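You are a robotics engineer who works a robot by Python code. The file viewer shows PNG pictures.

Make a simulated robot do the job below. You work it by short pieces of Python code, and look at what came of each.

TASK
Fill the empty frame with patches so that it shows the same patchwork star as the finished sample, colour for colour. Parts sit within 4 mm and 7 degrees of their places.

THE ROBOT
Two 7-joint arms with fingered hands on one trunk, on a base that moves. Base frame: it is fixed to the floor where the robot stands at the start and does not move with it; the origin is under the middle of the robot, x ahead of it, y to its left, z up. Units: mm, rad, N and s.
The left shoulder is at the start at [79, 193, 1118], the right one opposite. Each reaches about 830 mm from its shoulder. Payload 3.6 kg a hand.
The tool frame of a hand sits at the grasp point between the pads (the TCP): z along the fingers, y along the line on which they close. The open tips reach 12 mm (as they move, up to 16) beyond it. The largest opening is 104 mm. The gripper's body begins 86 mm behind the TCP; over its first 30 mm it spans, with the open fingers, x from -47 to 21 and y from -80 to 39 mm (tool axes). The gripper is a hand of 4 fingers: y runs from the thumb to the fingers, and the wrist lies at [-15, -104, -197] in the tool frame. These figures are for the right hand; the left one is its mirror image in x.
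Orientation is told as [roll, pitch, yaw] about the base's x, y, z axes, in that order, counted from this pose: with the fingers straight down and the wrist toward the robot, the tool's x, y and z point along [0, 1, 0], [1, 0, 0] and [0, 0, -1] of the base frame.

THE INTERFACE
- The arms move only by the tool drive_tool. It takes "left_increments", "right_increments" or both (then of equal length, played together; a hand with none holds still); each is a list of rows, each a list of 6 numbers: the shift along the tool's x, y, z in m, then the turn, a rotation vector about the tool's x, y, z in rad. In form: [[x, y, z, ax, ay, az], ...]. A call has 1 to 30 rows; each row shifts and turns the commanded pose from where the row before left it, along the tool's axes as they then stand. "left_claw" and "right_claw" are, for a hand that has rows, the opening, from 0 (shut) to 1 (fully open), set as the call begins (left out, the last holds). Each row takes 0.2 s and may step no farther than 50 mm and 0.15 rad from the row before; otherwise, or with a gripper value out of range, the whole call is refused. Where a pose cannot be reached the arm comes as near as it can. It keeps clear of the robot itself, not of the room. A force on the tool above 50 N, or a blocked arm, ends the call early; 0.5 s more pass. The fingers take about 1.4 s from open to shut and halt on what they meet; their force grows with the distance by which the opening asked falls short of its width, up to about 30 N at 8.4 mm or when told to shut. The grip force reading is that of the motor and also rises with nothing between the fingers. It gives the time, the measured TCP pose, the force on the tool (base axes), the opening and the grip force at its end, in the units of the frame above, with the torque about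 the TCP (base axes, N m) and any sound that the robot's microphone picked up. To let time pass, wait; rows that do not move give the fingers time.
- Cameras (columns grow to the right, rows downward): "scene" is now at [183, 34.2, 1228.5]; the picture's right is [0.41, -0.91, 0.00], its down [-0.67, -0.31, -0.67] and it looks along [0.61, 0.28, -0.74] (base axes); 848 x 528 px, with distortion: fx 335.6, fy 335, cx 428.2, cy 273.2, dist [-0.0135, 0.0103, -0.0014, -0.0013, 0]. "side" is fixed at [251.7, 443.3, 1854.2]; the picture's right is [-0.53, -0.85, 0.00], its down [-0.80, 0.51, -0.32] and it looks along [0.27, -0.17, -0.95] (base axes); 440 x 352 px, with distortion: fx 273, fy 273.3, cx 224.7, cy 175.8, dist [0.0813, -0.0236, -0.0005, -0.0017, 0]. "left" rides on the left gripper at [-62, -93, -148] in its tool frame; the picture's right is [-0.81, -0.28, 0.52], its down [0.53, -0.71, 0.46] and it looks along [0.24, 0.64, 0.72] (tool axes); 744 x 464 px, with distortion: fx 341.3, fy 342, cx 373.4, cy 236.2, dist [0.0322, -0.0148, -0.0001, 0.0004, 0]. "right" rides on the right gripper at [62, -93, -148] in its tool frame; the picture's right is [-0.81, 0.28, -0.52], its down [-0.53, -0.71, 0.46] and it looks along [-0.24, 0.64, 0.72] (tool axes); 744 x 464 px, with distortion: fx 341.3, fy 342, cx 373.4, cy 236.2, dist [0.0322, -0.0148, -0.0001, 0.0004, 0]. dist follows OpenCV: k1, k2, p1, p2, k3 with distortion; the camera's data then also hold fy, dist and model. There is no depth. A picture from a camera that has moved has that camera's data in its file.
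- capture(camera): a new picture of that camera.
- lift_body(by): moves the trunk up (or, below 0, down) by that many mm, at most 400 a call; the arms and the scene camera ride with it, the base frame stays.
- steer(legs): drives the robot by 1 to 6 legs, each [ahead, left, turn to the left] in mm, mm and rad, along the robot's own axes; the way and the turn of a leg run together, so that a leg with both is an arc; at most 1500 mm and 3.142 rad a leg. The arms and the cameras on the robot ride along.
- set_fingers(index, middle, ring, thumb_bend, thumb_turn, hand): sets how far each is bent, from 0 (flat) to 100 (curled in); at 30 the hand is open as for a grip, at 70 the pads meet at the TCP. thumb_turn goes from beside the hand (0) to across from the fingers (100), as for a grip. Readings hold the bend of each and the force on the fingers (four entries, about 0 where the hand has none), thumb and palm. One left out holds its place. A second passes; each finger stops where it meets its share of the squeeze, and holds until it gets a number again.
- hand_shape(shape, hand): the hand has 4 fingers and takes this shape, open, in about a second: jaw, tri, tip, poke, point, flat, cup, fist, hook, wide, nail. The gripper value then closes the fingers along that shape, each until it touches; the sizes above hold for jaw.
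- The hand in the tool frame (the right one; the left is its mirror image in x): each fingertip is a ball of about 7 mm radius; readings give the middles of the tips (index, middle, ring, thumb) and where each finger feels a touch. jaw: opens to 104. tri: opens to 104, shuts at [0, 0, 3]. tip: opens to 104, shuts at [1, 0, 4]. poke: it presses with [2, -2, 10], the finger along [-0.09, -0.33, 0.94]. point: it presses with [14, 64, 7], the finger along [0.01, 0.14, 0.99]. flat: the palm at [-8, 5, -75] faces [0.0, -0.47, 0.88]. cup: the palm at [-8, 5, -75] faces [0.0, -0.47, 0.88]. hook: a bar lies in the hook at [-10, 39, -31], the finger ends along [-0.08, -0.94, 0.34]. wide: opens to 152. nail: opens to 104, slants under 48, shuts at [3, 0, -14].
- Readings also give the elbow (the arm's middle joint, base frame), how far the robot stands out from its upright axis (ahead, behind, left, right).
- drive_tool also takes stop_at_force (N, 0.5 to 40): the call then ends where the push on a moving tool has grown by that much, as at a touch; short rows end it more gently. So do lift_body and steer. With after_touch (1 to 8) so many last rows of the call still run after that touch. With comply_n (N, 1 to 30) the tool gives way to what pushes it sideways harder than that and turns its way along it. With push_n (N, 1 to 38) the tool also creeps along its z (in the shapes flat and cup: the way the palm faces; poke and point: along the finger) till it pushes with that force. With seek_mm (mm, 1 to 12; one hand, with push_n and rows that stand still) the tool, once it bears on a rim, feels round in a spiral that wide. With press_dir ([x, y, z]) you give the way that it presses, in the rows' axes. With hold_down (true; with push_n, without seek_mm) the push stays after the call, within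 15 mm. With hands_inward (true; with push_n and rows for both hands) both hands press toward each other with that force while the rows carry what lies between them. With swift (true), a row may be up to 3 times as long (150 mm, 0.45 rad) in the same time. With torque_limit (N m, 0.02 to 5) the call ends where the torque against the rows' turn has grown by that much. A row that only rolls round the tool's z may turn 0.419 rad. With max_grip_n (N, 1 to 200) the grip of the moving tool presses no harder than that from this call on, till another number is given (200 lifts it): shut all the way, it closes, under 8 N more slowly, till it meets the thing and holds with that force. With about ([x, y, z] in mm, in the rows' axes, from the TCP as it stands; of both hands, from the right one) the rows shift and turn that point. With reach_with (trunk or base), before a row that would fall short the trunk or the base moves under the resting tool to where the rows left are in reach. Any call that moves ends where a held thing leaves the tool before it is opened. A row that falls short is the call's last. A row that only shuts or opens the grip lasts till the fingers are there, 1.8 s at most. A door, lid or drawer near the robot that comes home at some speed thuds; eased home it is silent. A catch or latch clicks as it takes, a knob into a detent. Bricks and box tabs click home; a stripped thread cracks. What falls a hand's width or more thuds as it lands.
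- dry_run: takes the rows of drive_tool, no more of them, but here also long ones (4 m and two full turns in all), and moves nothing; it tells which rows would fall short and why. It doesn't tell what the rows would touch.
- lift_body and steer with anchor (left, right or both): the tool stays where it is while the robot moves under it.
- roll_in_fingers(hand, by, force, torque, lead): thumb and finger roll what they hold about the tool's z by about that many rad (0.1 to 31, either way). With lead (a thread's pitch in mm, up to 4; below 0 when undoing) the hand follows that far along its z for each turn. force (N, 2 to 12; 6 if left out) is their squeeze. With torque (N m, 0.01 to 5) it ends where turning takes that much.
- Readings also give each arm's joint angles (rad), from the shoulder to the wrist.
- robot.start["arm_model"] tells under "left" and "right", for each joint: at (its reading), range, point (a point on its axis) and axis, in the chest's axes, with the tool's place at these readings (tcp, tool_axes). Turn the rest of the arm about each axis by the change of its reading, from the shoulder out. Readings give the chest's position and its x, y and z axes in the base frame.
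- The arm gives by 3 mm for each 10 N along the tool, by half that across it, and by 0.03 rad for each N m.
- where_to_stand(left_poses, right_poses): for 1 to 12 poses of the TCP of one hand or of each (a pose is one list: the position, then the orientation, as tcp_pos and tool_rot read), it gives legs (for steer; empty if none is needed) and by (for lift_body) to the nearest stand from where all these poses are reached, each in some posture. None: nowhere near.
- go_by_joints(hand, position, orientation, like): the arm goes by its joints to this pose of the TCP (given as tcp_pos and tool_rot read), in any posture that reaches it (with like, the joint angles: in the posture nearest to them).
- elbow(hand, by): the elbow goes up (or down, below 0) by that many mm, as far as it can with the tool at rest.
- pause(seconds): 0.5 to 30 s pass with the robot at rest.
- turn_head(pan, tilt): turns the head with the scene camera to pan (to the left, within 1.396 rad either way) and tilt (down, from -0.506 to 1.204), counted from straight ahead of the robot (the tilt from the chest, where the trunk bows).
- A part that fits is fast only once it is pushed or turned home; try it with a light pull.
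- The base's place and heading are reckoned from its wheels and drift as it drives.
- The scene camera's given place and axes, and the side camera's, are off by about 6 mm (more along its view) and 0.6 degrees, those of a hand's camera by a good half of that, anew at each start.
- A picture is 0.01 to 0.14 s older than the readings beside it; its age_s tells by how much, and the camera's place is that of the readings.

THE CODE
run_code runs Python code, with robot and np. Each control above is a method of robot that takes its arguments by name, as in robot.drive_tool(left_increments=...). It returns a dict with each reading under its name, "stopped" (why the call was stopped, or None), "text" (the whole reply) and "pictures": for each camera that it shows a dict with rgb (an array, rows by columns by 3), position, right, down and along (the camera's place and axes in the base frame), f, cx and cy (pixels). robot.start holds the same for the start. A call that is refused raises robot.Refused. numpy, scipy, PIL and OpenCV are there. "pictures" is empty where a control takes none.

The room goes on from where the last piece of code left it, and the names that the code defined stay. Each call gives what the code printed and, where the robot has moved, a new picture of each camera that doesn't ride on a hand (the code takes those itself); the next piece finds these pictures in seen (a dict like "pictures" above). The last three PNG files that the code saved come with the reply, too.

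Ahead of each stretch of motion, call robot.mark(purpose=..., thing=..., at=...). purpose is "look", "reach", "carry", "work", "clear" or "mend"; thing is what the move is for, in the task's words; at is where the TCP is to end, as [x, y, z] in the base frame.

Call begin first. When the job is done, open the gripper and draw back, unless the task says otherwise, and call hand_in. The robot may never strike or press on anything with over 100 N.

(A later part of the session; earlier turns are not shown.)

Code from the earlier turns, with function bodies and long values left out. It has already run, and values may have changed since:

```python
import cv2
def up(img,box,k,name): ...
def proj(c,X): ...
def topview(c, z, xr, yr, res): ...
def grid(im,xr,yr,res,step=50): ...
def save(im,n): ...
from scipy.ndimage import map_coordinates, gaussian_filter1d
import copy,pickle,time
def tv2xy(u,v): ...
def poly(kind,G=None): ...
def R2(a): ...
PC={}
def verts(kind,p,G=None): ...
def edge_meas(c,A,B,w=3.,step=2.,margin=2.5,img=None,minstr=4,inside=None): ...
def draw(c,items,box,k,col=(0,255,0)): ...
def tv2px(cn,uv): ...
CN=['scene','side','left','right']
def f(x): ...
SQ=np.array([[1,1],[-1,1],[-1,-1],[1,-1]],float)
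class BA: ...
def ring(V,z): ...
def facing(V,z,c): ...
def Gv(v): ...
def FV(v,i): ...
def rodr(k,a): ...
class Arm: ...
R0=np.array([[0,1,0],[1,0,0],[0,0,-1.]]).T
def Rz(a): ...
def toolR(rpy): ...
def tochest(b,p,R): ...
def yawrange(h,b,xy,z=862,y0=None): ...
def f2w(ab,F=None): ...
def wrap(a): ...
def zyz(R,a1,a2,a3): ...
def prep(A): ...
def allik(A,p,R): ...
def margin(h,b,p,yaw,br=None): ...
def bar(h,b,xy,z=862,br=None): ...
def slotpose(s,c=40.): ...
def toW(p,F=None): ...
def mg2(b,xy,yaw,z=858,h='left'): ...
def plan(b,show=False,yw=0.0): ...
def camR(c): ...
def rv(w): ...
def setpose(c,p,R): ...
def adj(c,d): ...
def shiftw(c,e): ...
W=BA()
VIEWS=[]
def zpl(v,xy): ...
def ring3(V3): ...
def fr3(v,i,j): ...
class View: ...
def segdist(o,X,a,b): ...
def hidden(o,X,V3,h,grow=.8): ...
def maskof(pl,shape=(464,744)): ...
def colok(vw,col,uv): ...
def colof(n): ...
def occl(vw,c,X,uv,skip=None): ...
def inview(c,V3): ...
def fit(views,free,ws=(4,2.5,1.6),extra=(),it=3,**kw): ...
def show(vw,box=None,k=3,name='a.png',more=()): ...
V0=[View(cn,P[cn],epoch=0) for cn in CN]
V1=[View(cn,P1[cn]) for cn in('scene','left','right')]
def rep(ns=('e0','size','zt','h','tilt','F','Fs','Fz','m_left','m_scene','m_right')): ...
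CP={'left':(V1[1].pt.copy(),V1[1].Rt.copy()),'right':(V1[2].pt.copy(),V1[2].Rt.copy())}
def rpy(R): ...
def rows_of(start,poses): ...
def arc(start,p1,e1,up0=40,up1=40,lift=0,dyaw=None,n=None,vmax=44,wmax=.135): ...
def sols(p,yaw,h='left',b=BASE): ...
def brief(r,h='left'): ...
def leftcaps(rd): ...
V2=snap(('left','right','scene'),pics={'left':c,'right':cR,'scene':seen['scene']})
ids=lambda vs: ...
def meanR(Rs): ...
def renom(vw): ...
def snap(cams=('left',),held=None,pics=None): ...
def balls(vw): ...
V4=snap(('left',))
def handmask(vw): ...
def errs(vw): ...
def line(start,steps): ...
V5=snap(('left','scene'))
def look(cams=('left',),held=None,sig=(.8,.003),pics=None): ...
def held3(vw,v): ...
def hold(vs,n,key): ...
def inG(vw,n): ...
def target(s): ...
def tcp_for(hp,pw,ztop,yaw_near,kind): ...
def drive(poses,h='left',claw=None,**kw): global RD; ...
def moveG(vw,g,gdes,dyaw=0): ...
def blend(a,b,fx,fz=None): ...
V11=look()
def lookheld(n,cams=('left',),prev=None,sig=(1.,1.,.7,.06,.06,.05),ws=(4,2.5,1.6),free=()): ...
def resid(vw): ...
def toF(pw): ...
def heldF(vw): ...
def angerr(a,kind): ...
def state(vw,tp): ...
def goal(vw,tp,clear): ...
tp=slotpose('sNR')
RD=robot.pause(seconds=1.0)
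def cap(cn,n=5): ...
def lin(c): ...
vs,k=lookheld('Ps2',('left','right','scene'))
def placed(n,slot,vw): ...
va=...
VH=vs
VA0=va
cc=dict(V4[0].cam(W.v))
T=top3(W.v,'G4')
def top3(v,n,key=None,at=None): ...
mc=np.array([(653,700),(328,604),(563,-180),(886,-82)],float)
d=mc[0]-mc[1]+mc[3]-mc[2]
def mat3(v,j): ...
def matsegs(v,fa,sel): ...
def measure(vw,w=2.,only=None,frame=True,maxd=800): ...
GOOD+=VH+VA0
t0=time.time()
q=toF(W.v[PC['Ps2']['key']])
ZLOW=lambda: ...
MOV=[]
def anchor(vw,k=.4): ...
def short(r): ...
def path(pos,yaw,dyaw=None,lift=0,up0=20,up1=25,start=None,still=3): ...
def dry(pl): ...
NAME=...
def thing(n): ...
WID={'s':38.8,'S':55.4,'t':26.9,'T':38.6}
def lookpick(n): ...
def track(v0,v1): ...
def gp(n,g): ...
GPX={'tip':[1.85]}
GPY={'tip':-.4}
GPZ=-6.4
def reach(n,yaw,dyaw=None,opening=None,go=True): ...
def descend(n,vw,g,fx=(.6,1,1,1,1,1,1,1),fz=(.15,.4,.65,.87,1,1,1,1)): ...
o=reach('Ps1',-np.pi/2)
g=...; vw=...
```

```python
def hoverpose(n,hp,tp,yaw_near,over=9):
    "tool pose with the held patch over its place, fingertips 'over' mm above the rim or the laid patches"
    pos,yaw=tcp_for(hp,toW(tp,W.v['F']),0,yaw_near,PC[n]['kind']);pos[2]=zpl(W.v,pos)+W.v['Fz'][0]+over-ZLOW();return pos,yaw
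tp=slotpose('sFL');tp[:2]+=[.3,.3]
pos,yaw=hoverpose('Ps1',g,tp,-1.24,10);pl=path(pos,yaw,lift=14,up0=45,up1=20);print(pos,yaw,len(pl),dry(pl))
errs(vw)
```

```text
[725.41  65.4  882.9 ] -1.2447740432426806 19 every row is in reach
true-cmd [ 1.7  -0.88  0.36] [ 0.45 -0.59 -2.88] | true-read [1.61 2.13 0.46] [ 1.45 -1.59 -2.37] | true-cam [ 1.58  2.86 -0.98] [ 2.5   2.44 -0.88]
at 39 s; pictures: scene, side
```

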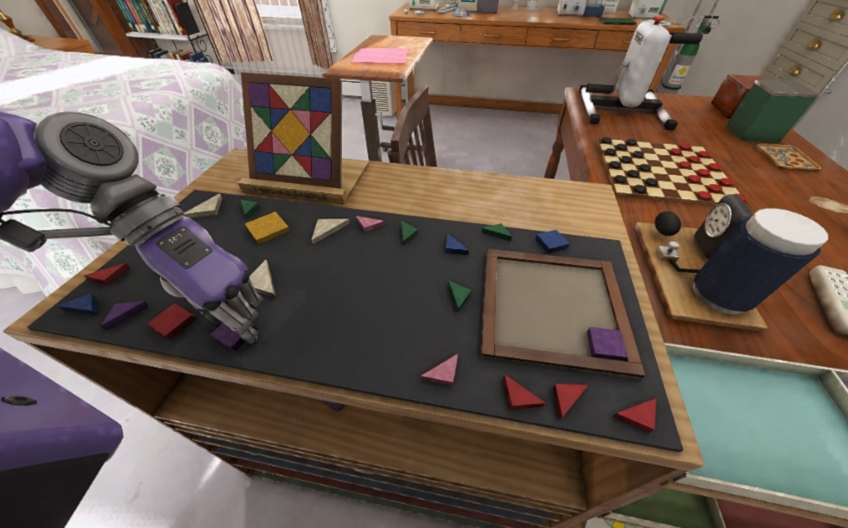

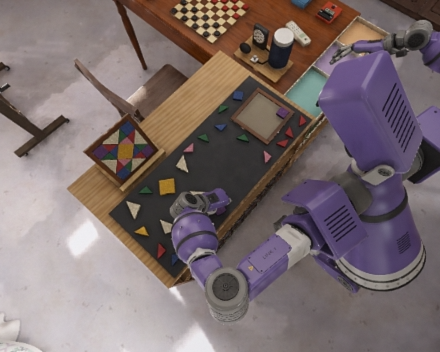

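```python
def close(n,vw,g,force=3,fix=True):
    m=g[:3]-gp(n,g);pl=[CP['left']]
    if fix and np.hypot(*m[:2])>1.0:
        d=(CP['left'][1]@R0.T)@[m[0],m[1],0]*.8;pl=line(CP['left'],[d]+[[0,0,0]]*4)
    r=drive(pl,claw=0,max_grip_n=force);print(short(r),r['left_fingertips'],r.get('left_touch'))
    g=g.copy();g[:2]=gp(n,g)[:2] if len(pl)>1 else [gp(n,g)[0],g[1]]
    vs,k=lookheld(n,prev=g,sig=(1.5,1.5,.25,.008,.008,.08),ws=(5,3,1.6));PC[n]['at']='hand';return vs,k
def carry(n,k,tp,yaw_near,over,dyaw=None):
    pos,yaw=hoverpose(n,W.v[k],tp,yaw_near,over);pl=path(pos,yaw,dyaw,lift=14,up0=45,up1=20);t=dry(pl);print(len(pl),t)
    if not t.startswith('every'): return None,None
    robot.mark(purpose='carry',thing=thing(n),at=[float(x) for x in pos-[0,0,over-1]])
    r=drive(pl);print(short(r),r.get('left_touch'))
    if r['stopped']: return None,None
    return lookheld(n,('left','right','scene'))
GOOD+=[o[0],vw]
vs,k=close('Ps1',vw,g)
if min(RD['left_finger forces'][0],RD['left_finger forces'][4])>1.5:
    vs,k=carry('Ps1',k,tp,-1.24,10)
    if vs:
        errs(vs[0]);state(vs[0],tp);v0=vs[0]
        RD=robot.pause(seconds=1.0)
        vs,k=lookheld('Ps1',('left','right','scene'));errs(vs[0]);state(vs[0],tp);track(v0,vs[0])
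        show(vs[0],(250,0,744,464),2.5,'a.png')
```

```text
t 40.5 F [0.6, 0.2, 1.9] gap 32.2 ff [3.0, 0.1, 0.0, 0.0, 3.3, 0.1] elbow [202.6, 464.6, 1192.9] q [1.01, 1.88, -0.88, 2.01, 2.39, -1.1, -1.76] [[0.0, 24.2, 4.1], [8.1, -2.5, -51.8], [25.9, -6.5, -59.8], [-0.2, -26.5, 3.4]] [[0.4, 18.4, 3.2], None, None, [0.3, -20.3, 4.2]]
held H12 [  0.65  -1.03  -6.9    0.14   0.61 180.45] +- [0.18 0.1  0.24 0.42 0.3  0.31] (341, 0.134)
19 every row is in reach
t 44.3 F [-0.3, 0.2, 0.3] gap 34.2 ff [2.9, 0.0, 0.1, 0.0, 3.0, 0.0] elbow [476.9, 317.6, 984.3] q [1.57, 0.52, -0.82, 1.53, 1.38, -1.41, -0.56] [[-0.7, 19.3, 4.5], None, None, [1.6, -21.1, 3.9]]
held H13 [  0.63  -0.2   -7.33   1.02   0.1  180.4 ] +- [0.11 0.08 0.14 0.37 0.31 0.29] (1363, 0.097)
true-cmd [-0.02 -0.78 -0.82] [ 2.07  5.92 -3.83] | true-read [-0.43 -0.06  1.88] [-0.93 -0.08 -2.61] | true-cam [0.43 0.41 1.22] [ 3.15  1.08 -0.66]
off target 0.58 -0.67 mm -0.26 deg; top 17.34, tips 9.18 over the rim; tilt [-1.15 -0.42]
held H14 [  0.64  -0.2   -7.37   0.88   0.12 180.35] +- [0.11 0.08 0.14 0.37 0.31 0.29] (1365, 0.099)
true-cmd [ 0.05 -0.68 -0.66] [ 2.22  6.1  -3.88] | true-read [-0.46 -0.06  1.84] [-0.78  0.1  -2.67] | true-cam [0.38 0.39 1.17] [ 3.13  1.21 -0.74]
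off target 0.68 -0.60 mm -0.32 deg; top 17.46, tips 9.34 over the rim; tilt [-1.01 -0.46]
  asked [0. 0. 0.] [0. 0. 0.] error [0.07 0.1  0.16] [ 0.15  0.18 -0.06]
at 45 s; pictures: scene, side, a.png
```

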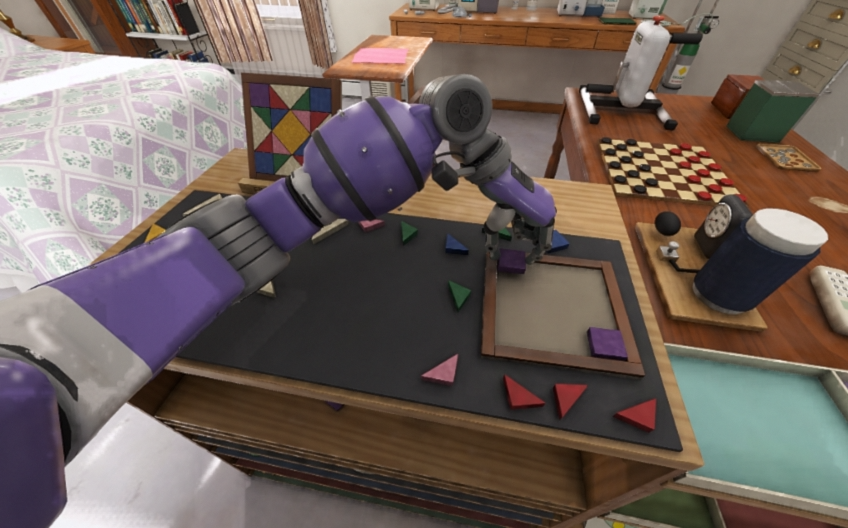

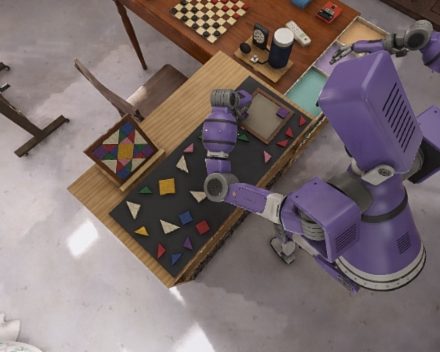

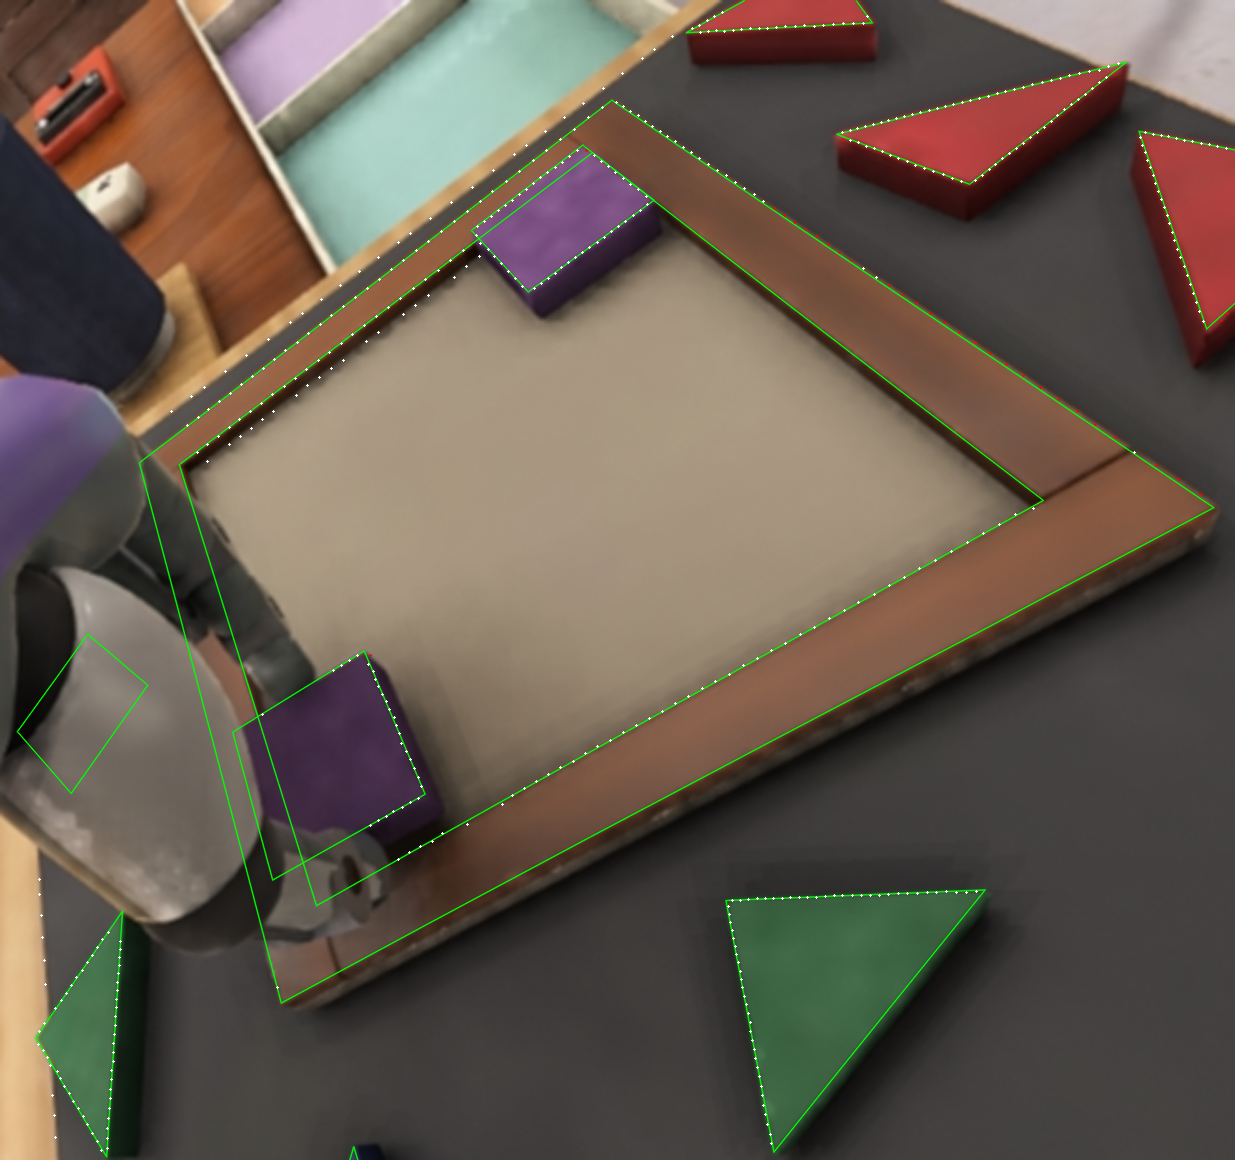

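```python
W.par('rho',[.5,.7],.5);W.par('bias',[0,0,0,0],.2)
def edges(s,camf,camdeps,segf,segdeps,w=2.5,sig=.4,ok=None,tag=None,**kw):
    c=camf(s.v);S=segf(s.v);M=[]
    for i in range(len(S)):
        for t,uv,nr,st in edge_meas(c,S[i,0],S[i,1],w=w,**kw): M.append((i,t,*uv,*nr,st))
    if not M: return None
    M=np.array(M);I=M[:,0].astype(int)
    if ok is not None:
        m=ok(c,S[I,0]+(S[I,1]-S[I,0])*M[:,1:2],M);M=M[m];I=I[m]
    if len(M)==0: return None
    X=S[I,0]+(S[I,1]-S[I,0])*M[:,1:2];e=S[I,1]-S[I,0];n=np.c_[e[:,1],-e[:,0],0*e[:,0]];n/=np.linalg.norm(n,axis=1)[:,None]
    ri={'t':0,'Fo':1,'Fi':1}.get(tag[1]);z=np.array([0,0,1.])
    if tag[1]=='Fi': n=-n
    D=np.zeros_like(X)
    if ri is not None:
        d=c['position']-X;a=(d*n).sum(1);b=d[:,2];L=np.hypot(a,b);a=a/L;b=b/L
        m=np.where((a<0.02)[:,None],n*b[:,None]-z*a[:,None],(n+z)/np.sqrt(2));D=m-n-z
    img=c['f32'].sum(2)
    def px(uv): return map_coordinates(img,[uv[:,1],uv[:,0]],order=1,mode='nearest')
    p1,p0=px(M[:,2:4]+M[:,4:6]*1.8),px(M[:,2:4]-M[:,4:6]*1.8);con=(p0-p1)/(p0+p1+1e-6)
    ci=CN.index([d_[2:] for d_ in camdeps if d_[:2]=='m_'][0])
    def fn(v):
        S=segf(v);X=S[I,0]+(S[I,1]-S[I,0])*M[:,1:2]
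        if ri is not None: X=X+D*v['rho'][ri]
        return (((proj(camf(v),X)-M[:,2:4])*M[:,4:6]).sum(1)+con*v['bias'][ci])/sig
    fn.M=M;fn.tag=tag;s.blocks.append((camdeps+segdeps+['rho','bias'],fn));return fn
BA.edges=edges
W.par('Fs',[80.5,95.9,80.5,95.9],3)
def FV(v,i): return SQ*[v['Fs'][i],v['Fs'][i+2]]@R2(v['F'][2]).T+v['F'][:2]
GOOD+=vs
t0=time.time();print(fit(GOOD,list(W.v),ws=(2.2,1.6)),time.time()-t0)
rep(('size','rho','bias','zt','zp','tilt','F','Fs','Fz','Mz','m_left'))
for vw in GOOD:
    if vw.cn=='left' and hasattr(vw,'pc'): errs(vw)
print('touch ref',inG(V5[0],'Ps2'));state(VH[0],slotpose('sNR'));q=toF(W.v[PC['Ps2']['key']]);print(q[:2],np.degrees(angerr(q[2],'s')),W.v[VH[0].held[1]])
state(vs[0],tp);print(W.v[k])
for vw in vs[:2]: resid(vw)
```

```text
(13754, 0.075) 70.64495635032654
size [38.65 55.76 37.7  54.69] +- [0.06 0.22 0.07 0.11]
rho [0.22 0.34] +- [0.07 0.26]
bias [-0.13  0.   -0.15 -0.08] +- [0.01 0.2  0.02 0.02]
zt [857.01] +- [0.45]
zp [6.15] +- [0.05]
tilt [-0.29 -0.85] +- [0.86 0.77]
F [685.43 -12.41  18.63] +- [0.44 0.43 0.06]
Fs [80.69 96.42 80.57 96.06] +- [0.11 0.13 0.11 0.12]
Fz [ 0.35 -5.24] +- [0.1 0.1]
Mz [-12.51 -18.65] +- [0.11 0.13]
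m_left [ 2.   -1.27 -2.62 -0.16  0.12 -0.02] +- [0.4  0.39 0.39 0.06 0.06 0.06]
true-cmd [-0.   -1.09 -0.17] [-3.11 -1.69  2.05] | true-read [ 0.26 -0.38 -0.47] [-1.11 -1.69 -0.94] | true-cam [-1.37  0.36 -0.03] [0.87 0.78 1.99]
true-cmd [ 0.73 -0.24 -0.73] [-3.46 -1.07  3.28] | true-read [0.79 0.55 1.27] [-0.46 -1.07 -1.41] | true-cam [-0.72 -0.25  0.12] [-0.91  0.33 -0.22]
true-cmd [ 0.16 -0.62 -0.82] [-3.53 -1.4   3.24] | true-read [-0.38 -0.03  1.18] [-0.53 -1.4  -1.45] | true-cam [-1.04  0.05 -0.62] [-0.53  4.07 -0.2 ]
true-cmd [ 1.25 -1.06 -0.77] [ 2.26 -1.79  0.03] | true-read [ 1.25 -1.06 -0.77] [ 2.26 -1.79  0.03] | true-cam [-1.08 -0.65 -0.19] [ 1.44  2.18 -1.48]
true-cmd [ 0.57  0.13 -0.68] [-3.87 -2.09  0.82] | true-read [ 0.14 -0.48  1.02] [ 0.13 -2.09 -1.18] | true-cam [-2.09  0.76 -0.09] [-0.47  1.64  1.14]
true-cmd [-0.02  0.95 -2.45] [ 2.78 -2.86  3.78] | true-read [-0.01 -0.92  0.02] [-1.22 -0.86 -0.93] | true-cam [-0.6   0.57  0.21] [0.43 0.24 0.77]
true-cmd [ 1.7  -0.26 -1.11] [ 2.87 -3.4   7.72] | true-read [-0.31  0.69  1.41] [ 0.87 -0.4  -0.58] | true-cam [0.02 0.87 0.33] [-1.23  0.36 -0.8 ]
true-cmd [ 0.06 -0.23 -0.03] [-0.12 -0.91  2.29] | true-read [ 0.61 -0.78  0.52] [ 1.32 -0.67 -0.12] | true-cam [0.34 0.12 0.73] [ 1.76 -1.33  0.81]
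true-cmd [-0.76 -0.9  -0.08] [-0.39 -0.57 -1.81] | true-read [ 1.17  0.6  -0.46] [ 1.36 -1.6  -1.3 ] | true-cam [1.22 0.8  0.2 ] [ 2.48  0.39 -0.14]
true-cmd [ 0.8  -1.75  0.39] [-0.17 -0.56 -1.9 ] | true-read [0.7  1.27 0.49] [ 0.83 -1.56 -1.38] | true-cam [ 0.68  1.99 -0.95] [1.88 2.47 0.1 ]
true-cmd [-0.18 -1.   -0.77] [ 1.49  6.72 -4.07] | true-read [-0.69 -0.38  1.73] [-1.51  0.72 -2.85] | true-cam [0.15 0.07 1.06] [ 2.41  1.84 -0.92]
touch ref [-1.61  0.49 -3.44  0.    0.    1.57]
off target 0.42 0.26 mm 0.70 deg; top 11.02, tips 0.05 over the rim; tilt [-0.73 -0.73]
[-58.78 -59.18] 0.2727260966035205 [ 1.26 -0.47 -4.48  0.01  0.02  1.58]
off target 0.77 -0.64 mm -0.22 deg; top 17.46, tips 9.32 over the rim; tilt [-0.77 -0.9 ]
[ 0.01 -0.07 -7.3   0.01  0.01  3.15]
left G3t0:0.10(14) G3t1:0.10(24) G3t2:-0.07(15) G4t0:0.06(28) G4t1:0.04(29) R2t0:-0.13(11) R2t1:-0.16(23) R2t2:-1.23(3) R3t0:-0.05(21) R3t1:-0.11(33) R3t2:-0.07(15) R4t0:-0.04(5) R4t1:0.04(19) R4t2:-0.21(1) Ps2t0:0.03(17) Ps2t1:0.17(9) Ps2t2:0.20(15) Ps2t3:0.14(8) Ps1t0:-0.03(17) Ps1t1:0.05(6) Ps1t3:0.02(7) FFo0:-0.07(48) FFo1:-0.03(35) FFo2:0.28(2) FFi0:-0.04(44) FFi1:0.10(24) FFb0:0.04(19) Mm2:0.03(2) Mm3:-0.01(7) Mm4:-0.03(6) Mm5:-0.06(6) Mm6:-0.10(4) Mm7:-0.11(2) Mm11:0.26(1) Mm12:0.08(5) Mm13:0.10(3)
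right G2t0:0.08(4) G2t1:0.04(9) G2t2:-0.07(11) G3t0:-0.08(2) G3t1:-0.19(2) G4t0:0.13(7) G4t1:0.07(12) G4t2:-0.06(14) K1t0:0.19(11) K1t1:-0.01(11) K1t2:-0.06(3) B1t0:0.03(7) B1t2:0.10(4) R2t0:0.07(8) R2t1:-0.12(3) R3t0:-0.01(17) R3t1:-0.00(28) R3t2:0.02(15) R4t0:-0.02(17) R4t1:-0.02(26) Ps2t0:-0.11(12) Ps2t1:-0.09(14) Ps2t2:-0.07(11) Ps2t3:-0.14(12) Bs2t0:-0.05(4) Bs2t1:0.01(10) Bs2t2:0.05(4) Bs2t3:-0.01(9) Ps1t0:-0.04(11) Ps1t1:0.19(2) Ps1t2:-0.01(4) Ps1t3:0.08(4) FFo0:0.04(21) FFo1:-0.02(17) FFi0:-0.03(26) FFi1:-0.01(18) Mm0:0.04(5) Mm1:-0.05(6) Mm2:-0.07(6) Mm3:-0.02(6) Mm4:-0.00(5) Mm5:-0.02(4) Mm6:-0.04(3) Mm7:-0.00(3) Mm8:-0.03(2) Mm9:-0.01(2) Mm10:0.04(3) Mm11:0.02(3) Mm13:-0.01(3) Mm17:0.01(1) Mm18:0.02(3)
at 45 s; pictures: none, as the robot has not moved
```

```python
GPX={'tip':[1.0]};GPY={'tip':-.3};GPZ=-6.7
def goal(vw,tp,clear,quiet=False):
    e,zl=state(vw,tp);pt,Rt=vw.tool();m=held3(vw,W.v).mean(0);Rc=Rz(-e[2] if abs(e[2])>.008 else 0)
    m2=m+np.r_[-R2(W.v['F'][2])@e[:2],clear-zl];p2=m2+Rc@(pt-m)
    return vw.cp[0]+p2-pt,Rc@vw.cp[1]
def step(n,vs,tp,clear,fx=(.6,1,1,1,1,1,1),fz=(.2,.5,.8,1,1,1,1),off=(0,0)):
    t2=tp.copy();t2[:2]+=off;tg=goal(vs[0],t2,clear)
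    r=drive(blend(CP['left'],tg,fx,fz));print(short(r),r.get('left_touch'))
    v2,k=lookheld(n,('left','right','scene'));track(vs[0],v2[0]);print('NOW ',end='');state(v2[0],tp);return v2,k
anchor(vs[0])
tp=slotpose('sFL');tp[:2]+=[.5,.5]
vs,k=step('Ps1',vs,tp,1.2,off=(-.8,-.8))
```

```text
off target 1.37 -0.04 mm -0.22 deg; top 17.46, tips 9.32 over the rim; tilt [-0.77 -0.9 ]
t 46.8 F [-1.0, -0.9, 1.0] gap 34.6 ff [3.0, 0.0, 0.0, 0.0, 3.1, 0.0] elbow [473.2, 314.8, 980.2] q [1.55, 0.52, -0.82, 1.53, 1.37, -1.4, -0.56] [[-0.3, 18.7, 4.2], None, None, [0.6, -19.9, 3.8]]
held H15 [  0.26  -0.29  -7.23   5.57   0.46 180.78] +- [0.11 0.08 0.14 0.4  0.32 0.27] (1341, 0.087)
  asked [-1.31 -0.4  -8.12] [0. 0. 0.] error [ 0.84 -0.3  -0.52] [ 0.04  0.08 -0.03]
NOW off target -0.33 -1.59 mm 0.03 deg; top 8.89, tips 0.68 over the rim; tilt [-5.66 -0.77]
at 47 s; pictures: scene, side
```

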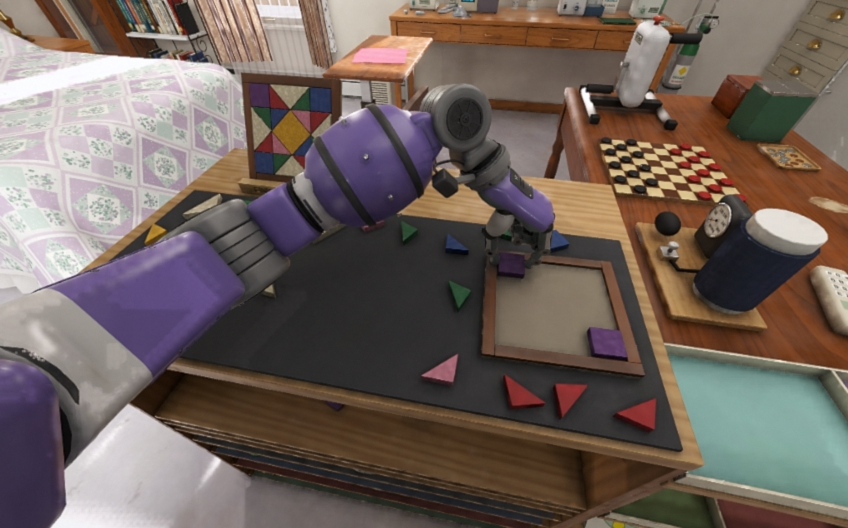

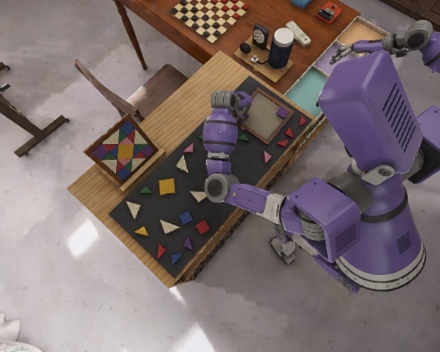

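```python
def zoom(vw,X,half,k,name=None,lines=False,gain=150):
    c=dict(vw.cam(W.v));u=proj(c,X)[0].round().astype(int);a=c.get('avg',c['rgb']);c['rgb']=(np.clip(a/gain,0,1)**.7*255).astype(np.uint8)
    its=[]
    if lines:
        its=[fr3(W.v,0,0)]+[top3(W.v,n,*vw.state[n]) for n in PC if vw.state[n][1]=='frame']
        if vw.held: T=held3(vw,W.v);nr=np.cross(T[1]-T[0],T[2]-T[0]);nr/=np.linalg.norm(nr);its+=[T,T-12*nr]
    im=draw(c,its,(u[0]-half,u[1]-half,u[0]+half,u[1]+half),k)
    if name: save(im,name)
    return im
X=held3(vs[0],W.v).mean(0)
save(np.hstack([zoom(vs[1],X,36,10),zoom(vs[1],X,36,10,lines=True)]),'a.png')
save(np.hstack([zoom(vs[2],X,30,12),zoom(vs[2],X,30,12,lines=True)]),'b.png')
save(np.hstack([zoom(vs[0],X,75,5),zoom(vs[0],X,75,5,lines=True)]),'c.png')
print(RD['left_ft_torque'])
```

```text
[0.01, 0.03, 0.0]
at 47 s; pictures: a.png, b.png, c.png
```

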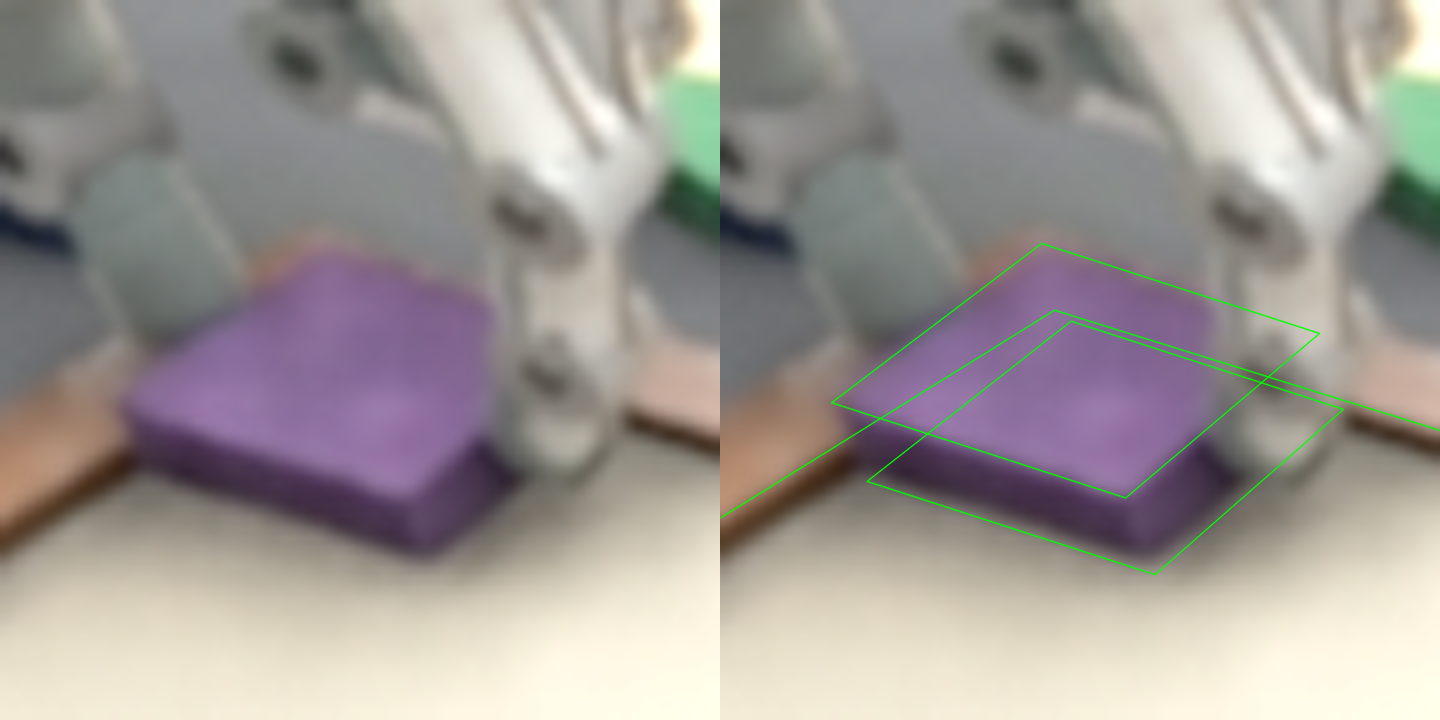

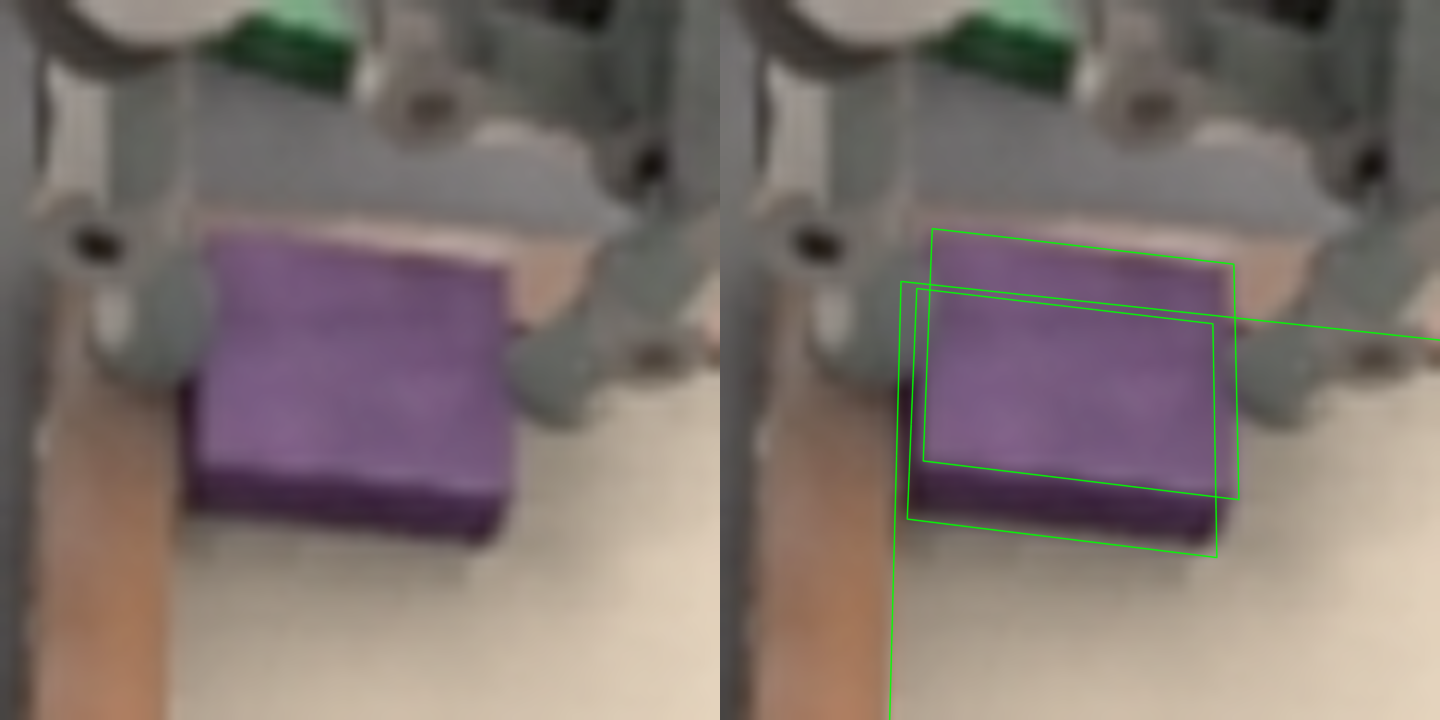

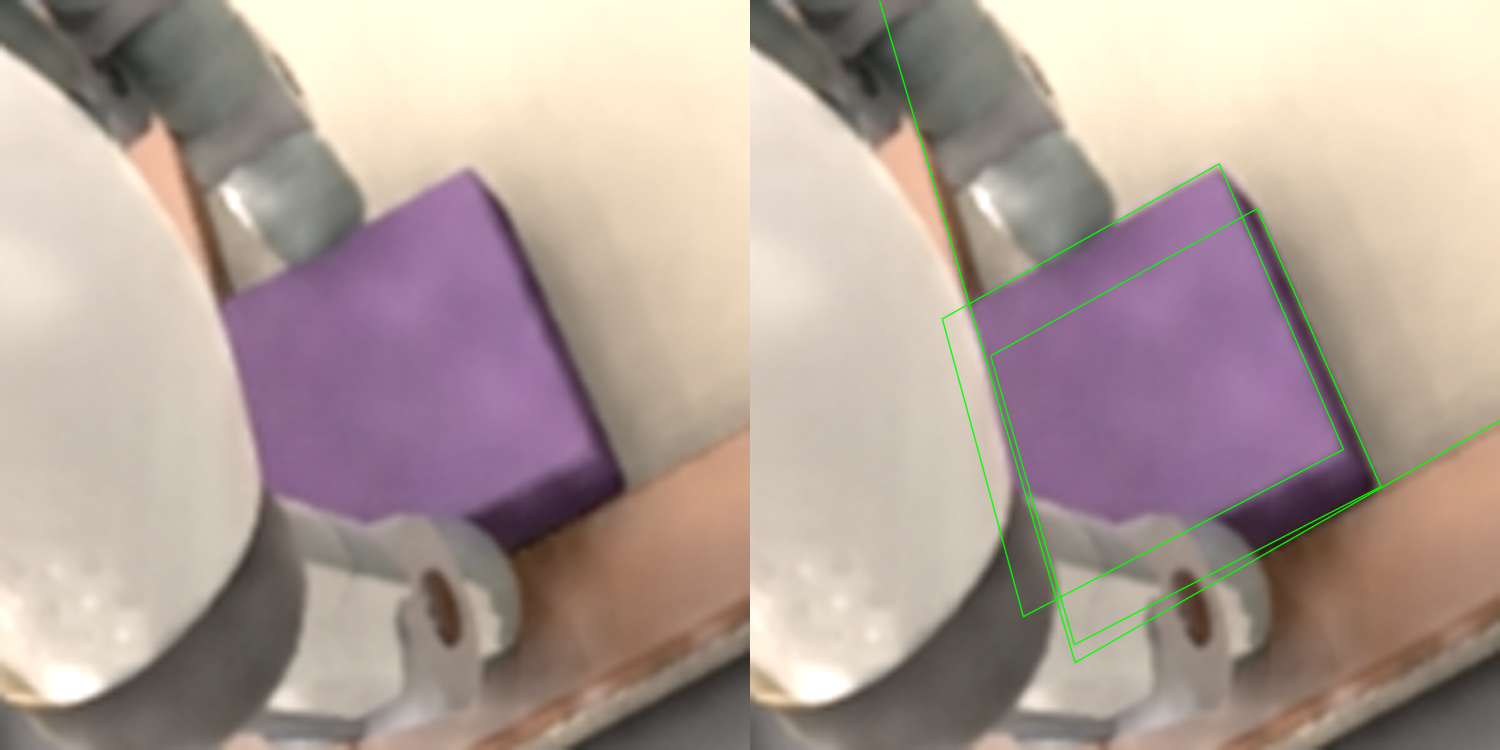

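```python
for vw in GOOD[-3:]+[vs[1]]:
    c=vw.cam(W.v);T=held3(vw,W.v);nr=np.cross(T[1]-T[0],T[2]-T[0]);nr/=np.linalg.norm(nr)
    for i in range(4):
        A,B_=T[i]-11*nr,T[(i+1)%4]-11*nr;out=np.cross(B_-A,nr);out/=np.linalg.norm(out);m=(A+B_)/2
        if out@(c['position']-m)<30: continue
        ms=edge_meas(c,A,B_,w=2.5,step=3,margin=3,minstr=3)
        if ms:
            n=ms[0][2];s=(proj(c,m-nr)-proj(c,m))[0]@n
            print(vw.cn,i,'thickness',np.round([11+(uv-proj(c,A+(B_-A)*t)[0])@n_/s for t,uv,n_,st in ms],1),'px/mm %.2f'%s)
robot.mark(purpose='mend',thing='purple square patch',at=[float(x) for x in CP['left'][0]])
d=np.r_[R2(W.v['F'][2])@[-1.4,1.4],0.];v0=vs[0]
r=drive(line(CP['left'],[d*.5,d*.5]+[[0,0,0]]*3));print(short(r),r.get('left_touch'))
vs,k=lookheld('Ps1',('left','right','scene'));track(v0,vs[0]);state(vs[0],tp)
```

```text
left 0 thickness [10.9 11.  10.9 11.1 11.1 11.2 11.  11.1 11.6 11.3 11.5 11.8 11.6 11.4 11.8 11.8 11.8 11.8] px/mm 0.43
left 3 thickness [14.2 10.  10.2] px/mm 0.81
right 1 thickness [11.5 12.4 12.6] px/mm 0.66
scene 0 thickness [10.8] px/mm 0.47
scene 3 thickness [-2.9 24.8 26.4] px/mm 0.10
right 0 thickness [11.9 12.1 11.9 11.8 11.7 11.3 11.9 11.8 12. ] px/mm 0.52
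right 1 thickness [11.2 11.8 11.4 11.4 12.3 13.2 12.5] px/mm 0.61
t 47.9 F [0.4, -1.8, 0.4] gap 34.6 ff [3.0, 0.0, 0.1, 0.0, 2.4, 0.0] elbow [469.7, 320.0, 982.4] q [1.54, 0.53, -0.82, 1.54, 1.37, -1.4, -0.56] [[-0.3, 19.3, 3.2], None, None, [-0.4, -20.3, 4.1]]
held H16 [  0.43  -0.19  -7.35   1.17  -0.12 181.08] +- [0.11 0.08 0.14 0.38 0.32 0.29] (1400, 0.087)
  asked [-1.77  0.88  0.  ] [0. 0. 0.] error [-0.62  0.54 -0.02] [-0.2  -0.63  0.48]
off target -2.05 0.34 mm 0.33 deg; top 8.75, tips 0.67 over the rim; tilt [-1.25 -0.22]
at 48 s; pictures: scene, side
```

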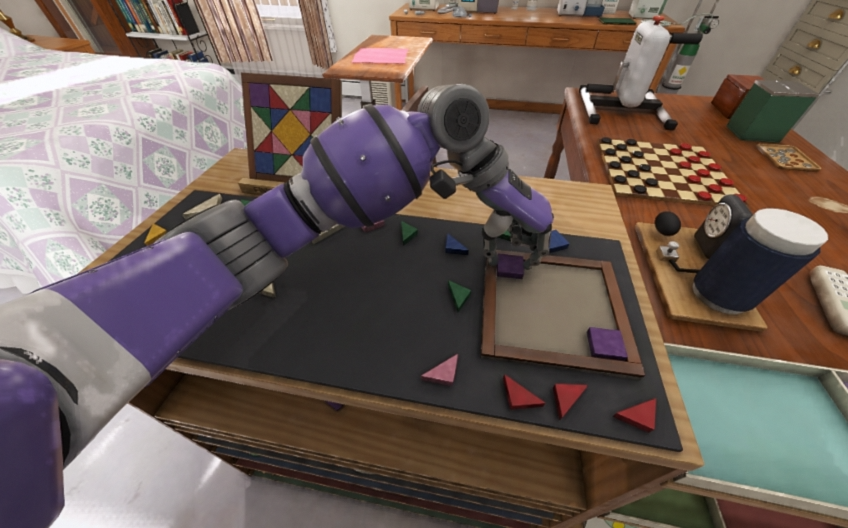

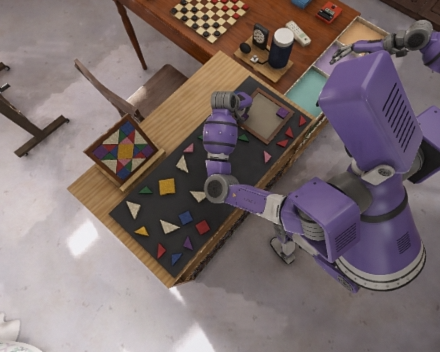

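```python
TH=11.5
def slide(n,vs,dab,dz=0):
    d=np.r_[R2(W.v['F'][2])@dab,dz];v0=vs[0]
    r=drive(line(CP['left'],[d*.5,d*.5]+[[0,0,0]]*3));print(short(r),r.get('left_touch'))
    v2,k=lookheld(n,('left','right','scene'));track(v0,v2[0]);print('NOW ',end='');e,zl=state(v2[0],tp);return v2,k,e
DROPS=[]
def inframe(): return [n for n in PC if PC[n]['at']=='frame']
def report(ns=None):
    for n in ns or inframe():
        q=toF(W.v[PC[n]['key']]);s=slotpose(PC[n]['slot']);print('%s %s off %.2f %.2f mm %.1f deg'%(n,PC[n]['slot'],*(q[:2]-s[:2]),np.degrees(angerr(q[2]-s[2],PC[n]['kind']))),end=' | ')
    print()
def rekey(ns,sig=(1.,1.,.03)):
    ks=[]
    for m in ns:
        key=m+'@%d'%len(VIEWS);W.par(key,W.v[PC[m]['key']],sig);PC[m]['key']=key;ks.append(key)
    return ks
def release(n,slot,vs,margin=9):
    robot.mark(purpose='clear',thing=thing(n),at=[float(x) for x in CP['left'][0]+[0,0,24]])
    near=[m for m in inframe() if np.linalg.norm(toF(W.v[PC[m]['key']])[:2]-slotpose(slot)[:2])<58]
    ks=rekey(near);key=placed(n,slot,vs[0]);yaw=rpy(vs[0].tool()[1])[2]
    r=drive(line(CP['left'],[[0,0,0],[0,0,1],[0,0,4],[0,0,8],[0,0,11]]),claw=(WID[PC[n]['kind']]+margin)/104);print(short(r))
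    va=look(('left','right','scene'))
    fit(va,ids(va),ws=(6,4),only=[m for m in PC if m!=n],it=2);print(fit(va,ids(va)+[key]+ks,ws=(4,2.5,1.6)))
    q=toF(W.v[key]);d=q-PC[n]['rel'];dG=R2(W.v['F'][2]-yaw)@d[:2];DROPS.append((n,d,dG))
    print('drop moved it',d[:2],'hand axes',dG,'%.1f deg'%np.degrees(angerr(d[2],PC[n]['kind'])),'sd',W.sd[key]*[1,1,57]);report(near+[n])
    X=top3(W.v,n).mean(0);save(np.hstack([zoom(va[0],X,70,4,lines=True),zoom(va[1],X,40,7),zoom(va[2],X,35,8)]),'a.png')
    return va
robot.mark(purpose='carry',thing='purple square patch',at=[float(x) for x in CP['left'][0]])
vs,k,e=slide('Ps1',vs,[2.3,0])
if e[0]>-.7 and e[1]>-.7: va=release('Ps1','sFL',vs)
```

```text
t 49.0 F [0.4, 0.9, 0.0] gap 33.1 ff [3.2, 0.0, 0.0, 0.0, 3.2, 0.0] elbow [474.1, 315.3, 982.3] q [1.55, 0.52, -0.82, 1.53, 1.37, -1.4, -0.56] [[0.4, 18.4, 4.1], None, None, [1.6, -20.6, 5.2]]
held H17 [  0.03  -0.27  -7.77  -1.14  -1.49 180.39] +- [0.11 0.08 0.14 0.37 0.31 0.27] (1344, 0.086)
  asked [2.18 0.73 0.  ] [0. 0. 0.] error [ 0.2  -0.82  0.12] [ 0.03  0.45 -0.41]
NOW off target 0.11 -0.10 mm -0.37 deg; top 8.46, tips 0.79 over the rim; tilt [1.08 1.1 ]
t 51.3 F [0.4, 0.4, 0.5] gap 46.6 ff [0.1, 0.0, 0.2, 0.0, 0.0, 0.1] elbow [481.5, 312.6, 994.0] q [1.59, 0.52, -0.8, 1.54, 1.39, -1.44, -0.53]
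(1429, 0.078)
drop moved it [-0.01  0.23] hand axes [-0.23 -0.01] 0.6 deg sd [0.06 0.06 0.21]
Ps1 sFL off 0.61 0.63 mm 0.2 deg |
at 51 s; pictures: scene, side, a.png
```

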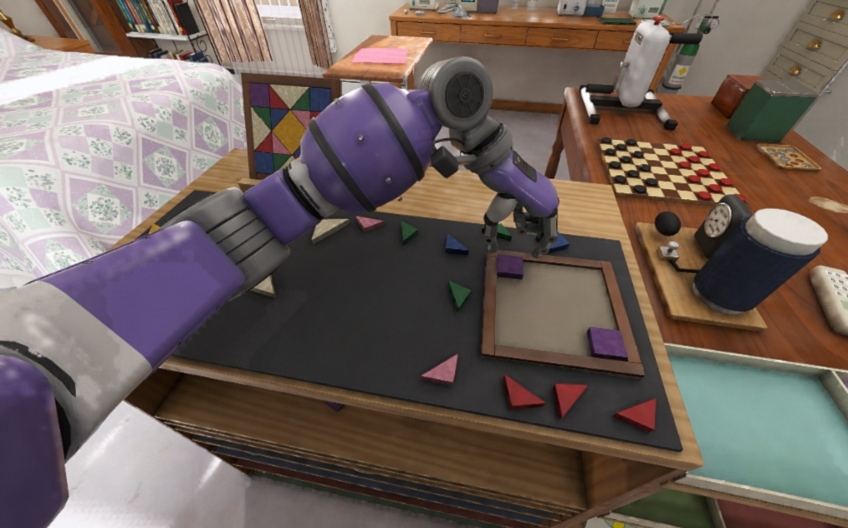

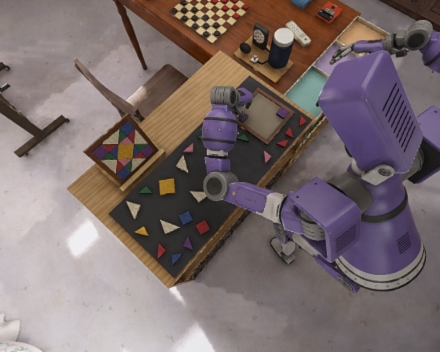

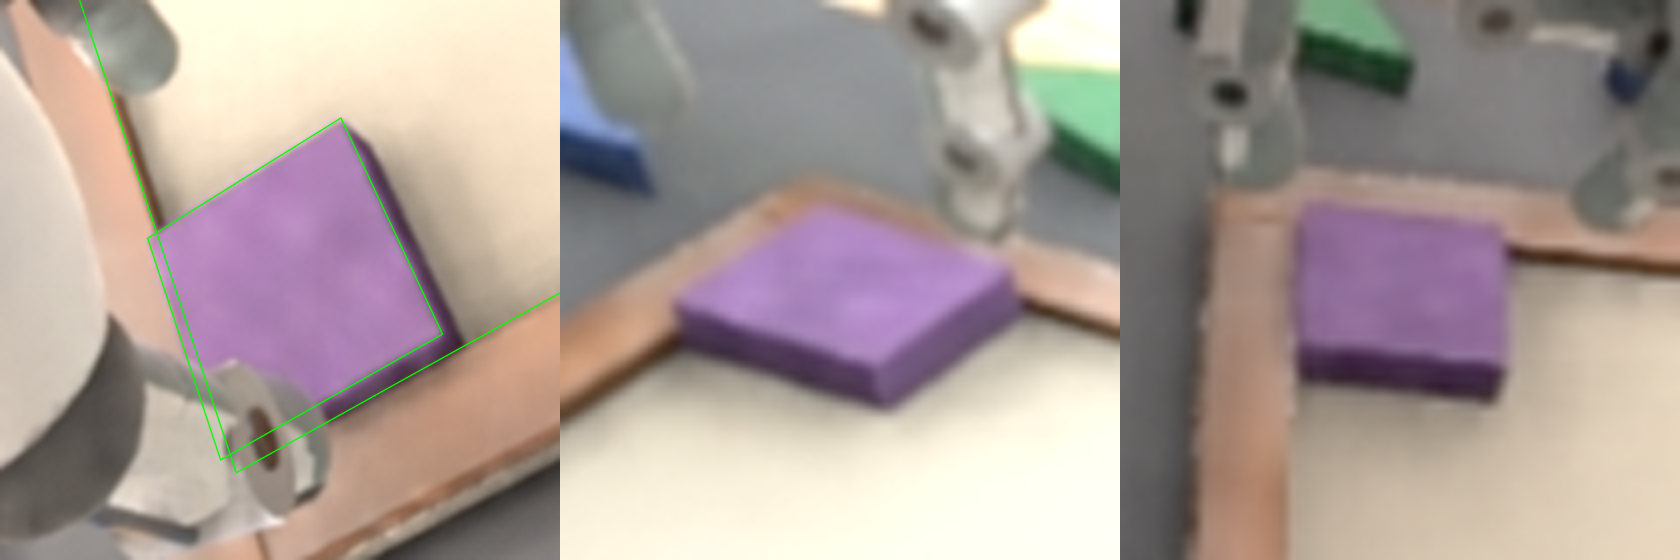

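```python
def pick(n,yaw,dyaw=None,opening=None,force=3):
    o=reach(n,yaw,dyaw,opening)
    if not o: return None,None
    vw,g=descend(n,*o);GOOD.append(vw)
    m=g[:3]-gp(n,g)
    if m[2]<-.9 or m[2]>1.1 or abs(m[1])>2.2 or abs(m[0])>3:
        vw,g=descend(n,vw,g,(1,1,1,1),(1,1,1,1));m=g[:3]-gp(n,g)
    if m[2]<-1.1 or m[2]>1.6: print('height not right');return None,None
    vs,k=close(n,vw,g,force)
    show(vs[0],(290,200,480,400),4,'b.png')
    return vs,k
GOOD+=va;anchor(va[0])
vs,k=pick('Bs1',np.radians(-5))
if vs:
    tp=slotpose('sNL');tp[:2]+=[-.6,.6];t2=tp.copy();t2[:2]+=[3.5,-3.5]
    vs,k=carry('Bs1',k,t2,-1.24,5)
    if vs: errs(vs[0]);state(vs[0],tp);show(vs[0],(250,0,744,464),2,'a.png')
```

```text
19 every row is in reach
t 55.2 F [0.2, 0.3, 0.2] gap 49.2 ff [0.0, 0.0, 0.1, 0.1, 0.0, 0.0] elbow [136.5, 438.5, 1231.1] q [1.25, 2.13, -1.23, 2.05, 2.1, -0.39, -0.46]
Bs1 in hand axes [  0.84   1.04 -24.7 ] turn 90.1 (346, 0.09) sd [0.03 0.04 0.05]
true-cmd [ 0.25 -1.34  1.01] [-3.42  4.75  0.02] | true-read [-0.16  0.16 -0.05] [ 0.58 -0.25 -0.97] | true-cam [0.03 1.33 0.77] [2.76 1.32 1.57]
t 56.9 F [-0.8, 0.0, 0.4] gap 49.2 ff [0.1, 0.0, 0.1, 0.0, 0.1, 0.0] elbow [142.9, 442.9, 1219.9] q [1.25, 2.09, -1.28, 2.03, 2.09, -0.34, -0.48]
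Bs1 in hand axes [ 0.64 -1.81 -4.83] turn 89.9 (411, 0.103) sd [0.02 0.02 0.04]
  asked [ -0.16   1.28 -18.01] [ 1.37 -1.9   0.  ] error [ 0.55  1.49 -1.87] [ 2.97 -5.   -0.31]
  miss [-0.36 -1.51  1.87]
t 57.8 F [-1.1, -0.1, -0.1] gap 49.2 ff [0.0, 0.0, 0.1, 0.0, 0.0, 0.0] elbow [144.0, 442.2, 1222.6] q [1.24, 2.09, -1.27, 2.04, 2.08, -0.34, -0.48]
Bs1 in hand axes [ 0.82 -0.13 -6.27] turn 89.8 (380, 0.101) sd [0.02 0.03 0.04]
  asked [-0.48 -1.47  1.87] [0. 0. 0.] error [ 0.16 -0.22 -0.43] [0.3  0.18 0.07]
  miss [-0.18  0.17  0.43]
t 59.1 F [-0.7, 0.6, -0.2] gap 34.1 ff [2.7, 0.0, 0.0, 0.0, 2.6, 0.1] elbow [144.0, 442.2, 1222.6] q [1.24, 2.09, -1.27, 2.04, 2.08, -0.34, -0.48] [[-0.4, 25.7, 4.2], [9.0, -2.6, -50.5], [24.8, -6.9, -59.1], [0.0, -25.5, 3.2]] [[-0.4, 18.4, 3.9], None, None, [-0.6, -20.5, 3.5]]
held H18 [ 0.62  0.24 -6.31  0.09  0.2  90.15] +- [0.17 0.1  0.24 0.41 0.29 0.27] (364, 0.104)
20 every row is in reach
t 63.4 F [0.5, 0.8, -1.3] gap 33.6 ff [2.7, 0.0, 0.1, 0.0, 2.7, 0.0] elbow [435.7, 335.8, 948.2] q [1.37, 0.6, -0.78, 2.04, 1.25, -1.43, -0.21] [[0.3, 19.7, 3.7], None, None, [0.7, -20.0, 2.8]]
held H19 [ 0.97  0.43 -6.62  0.69  0.83 90.77] +- [0.1  0.07 0.12 0.33 0.28 0.24] (1231, 0.093)
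true-cmd [ 1.24  0.01 -1.02] [-5.25  0.21 -2.27] | true-read [ 0.09 -1.03  2.16] [-2.25  0.21 -2.33] | true-cam [-0.23 -0.17 -0.41] [-0.08  2.43 -1.5 ]
off target 4.82 -4.24 mm 0.49 deg; top 12.79, tips 3.98 over the rim; tilt [-0.4  -0.84]
at 63 s; pictures: scene, side, b.png, a.png
```

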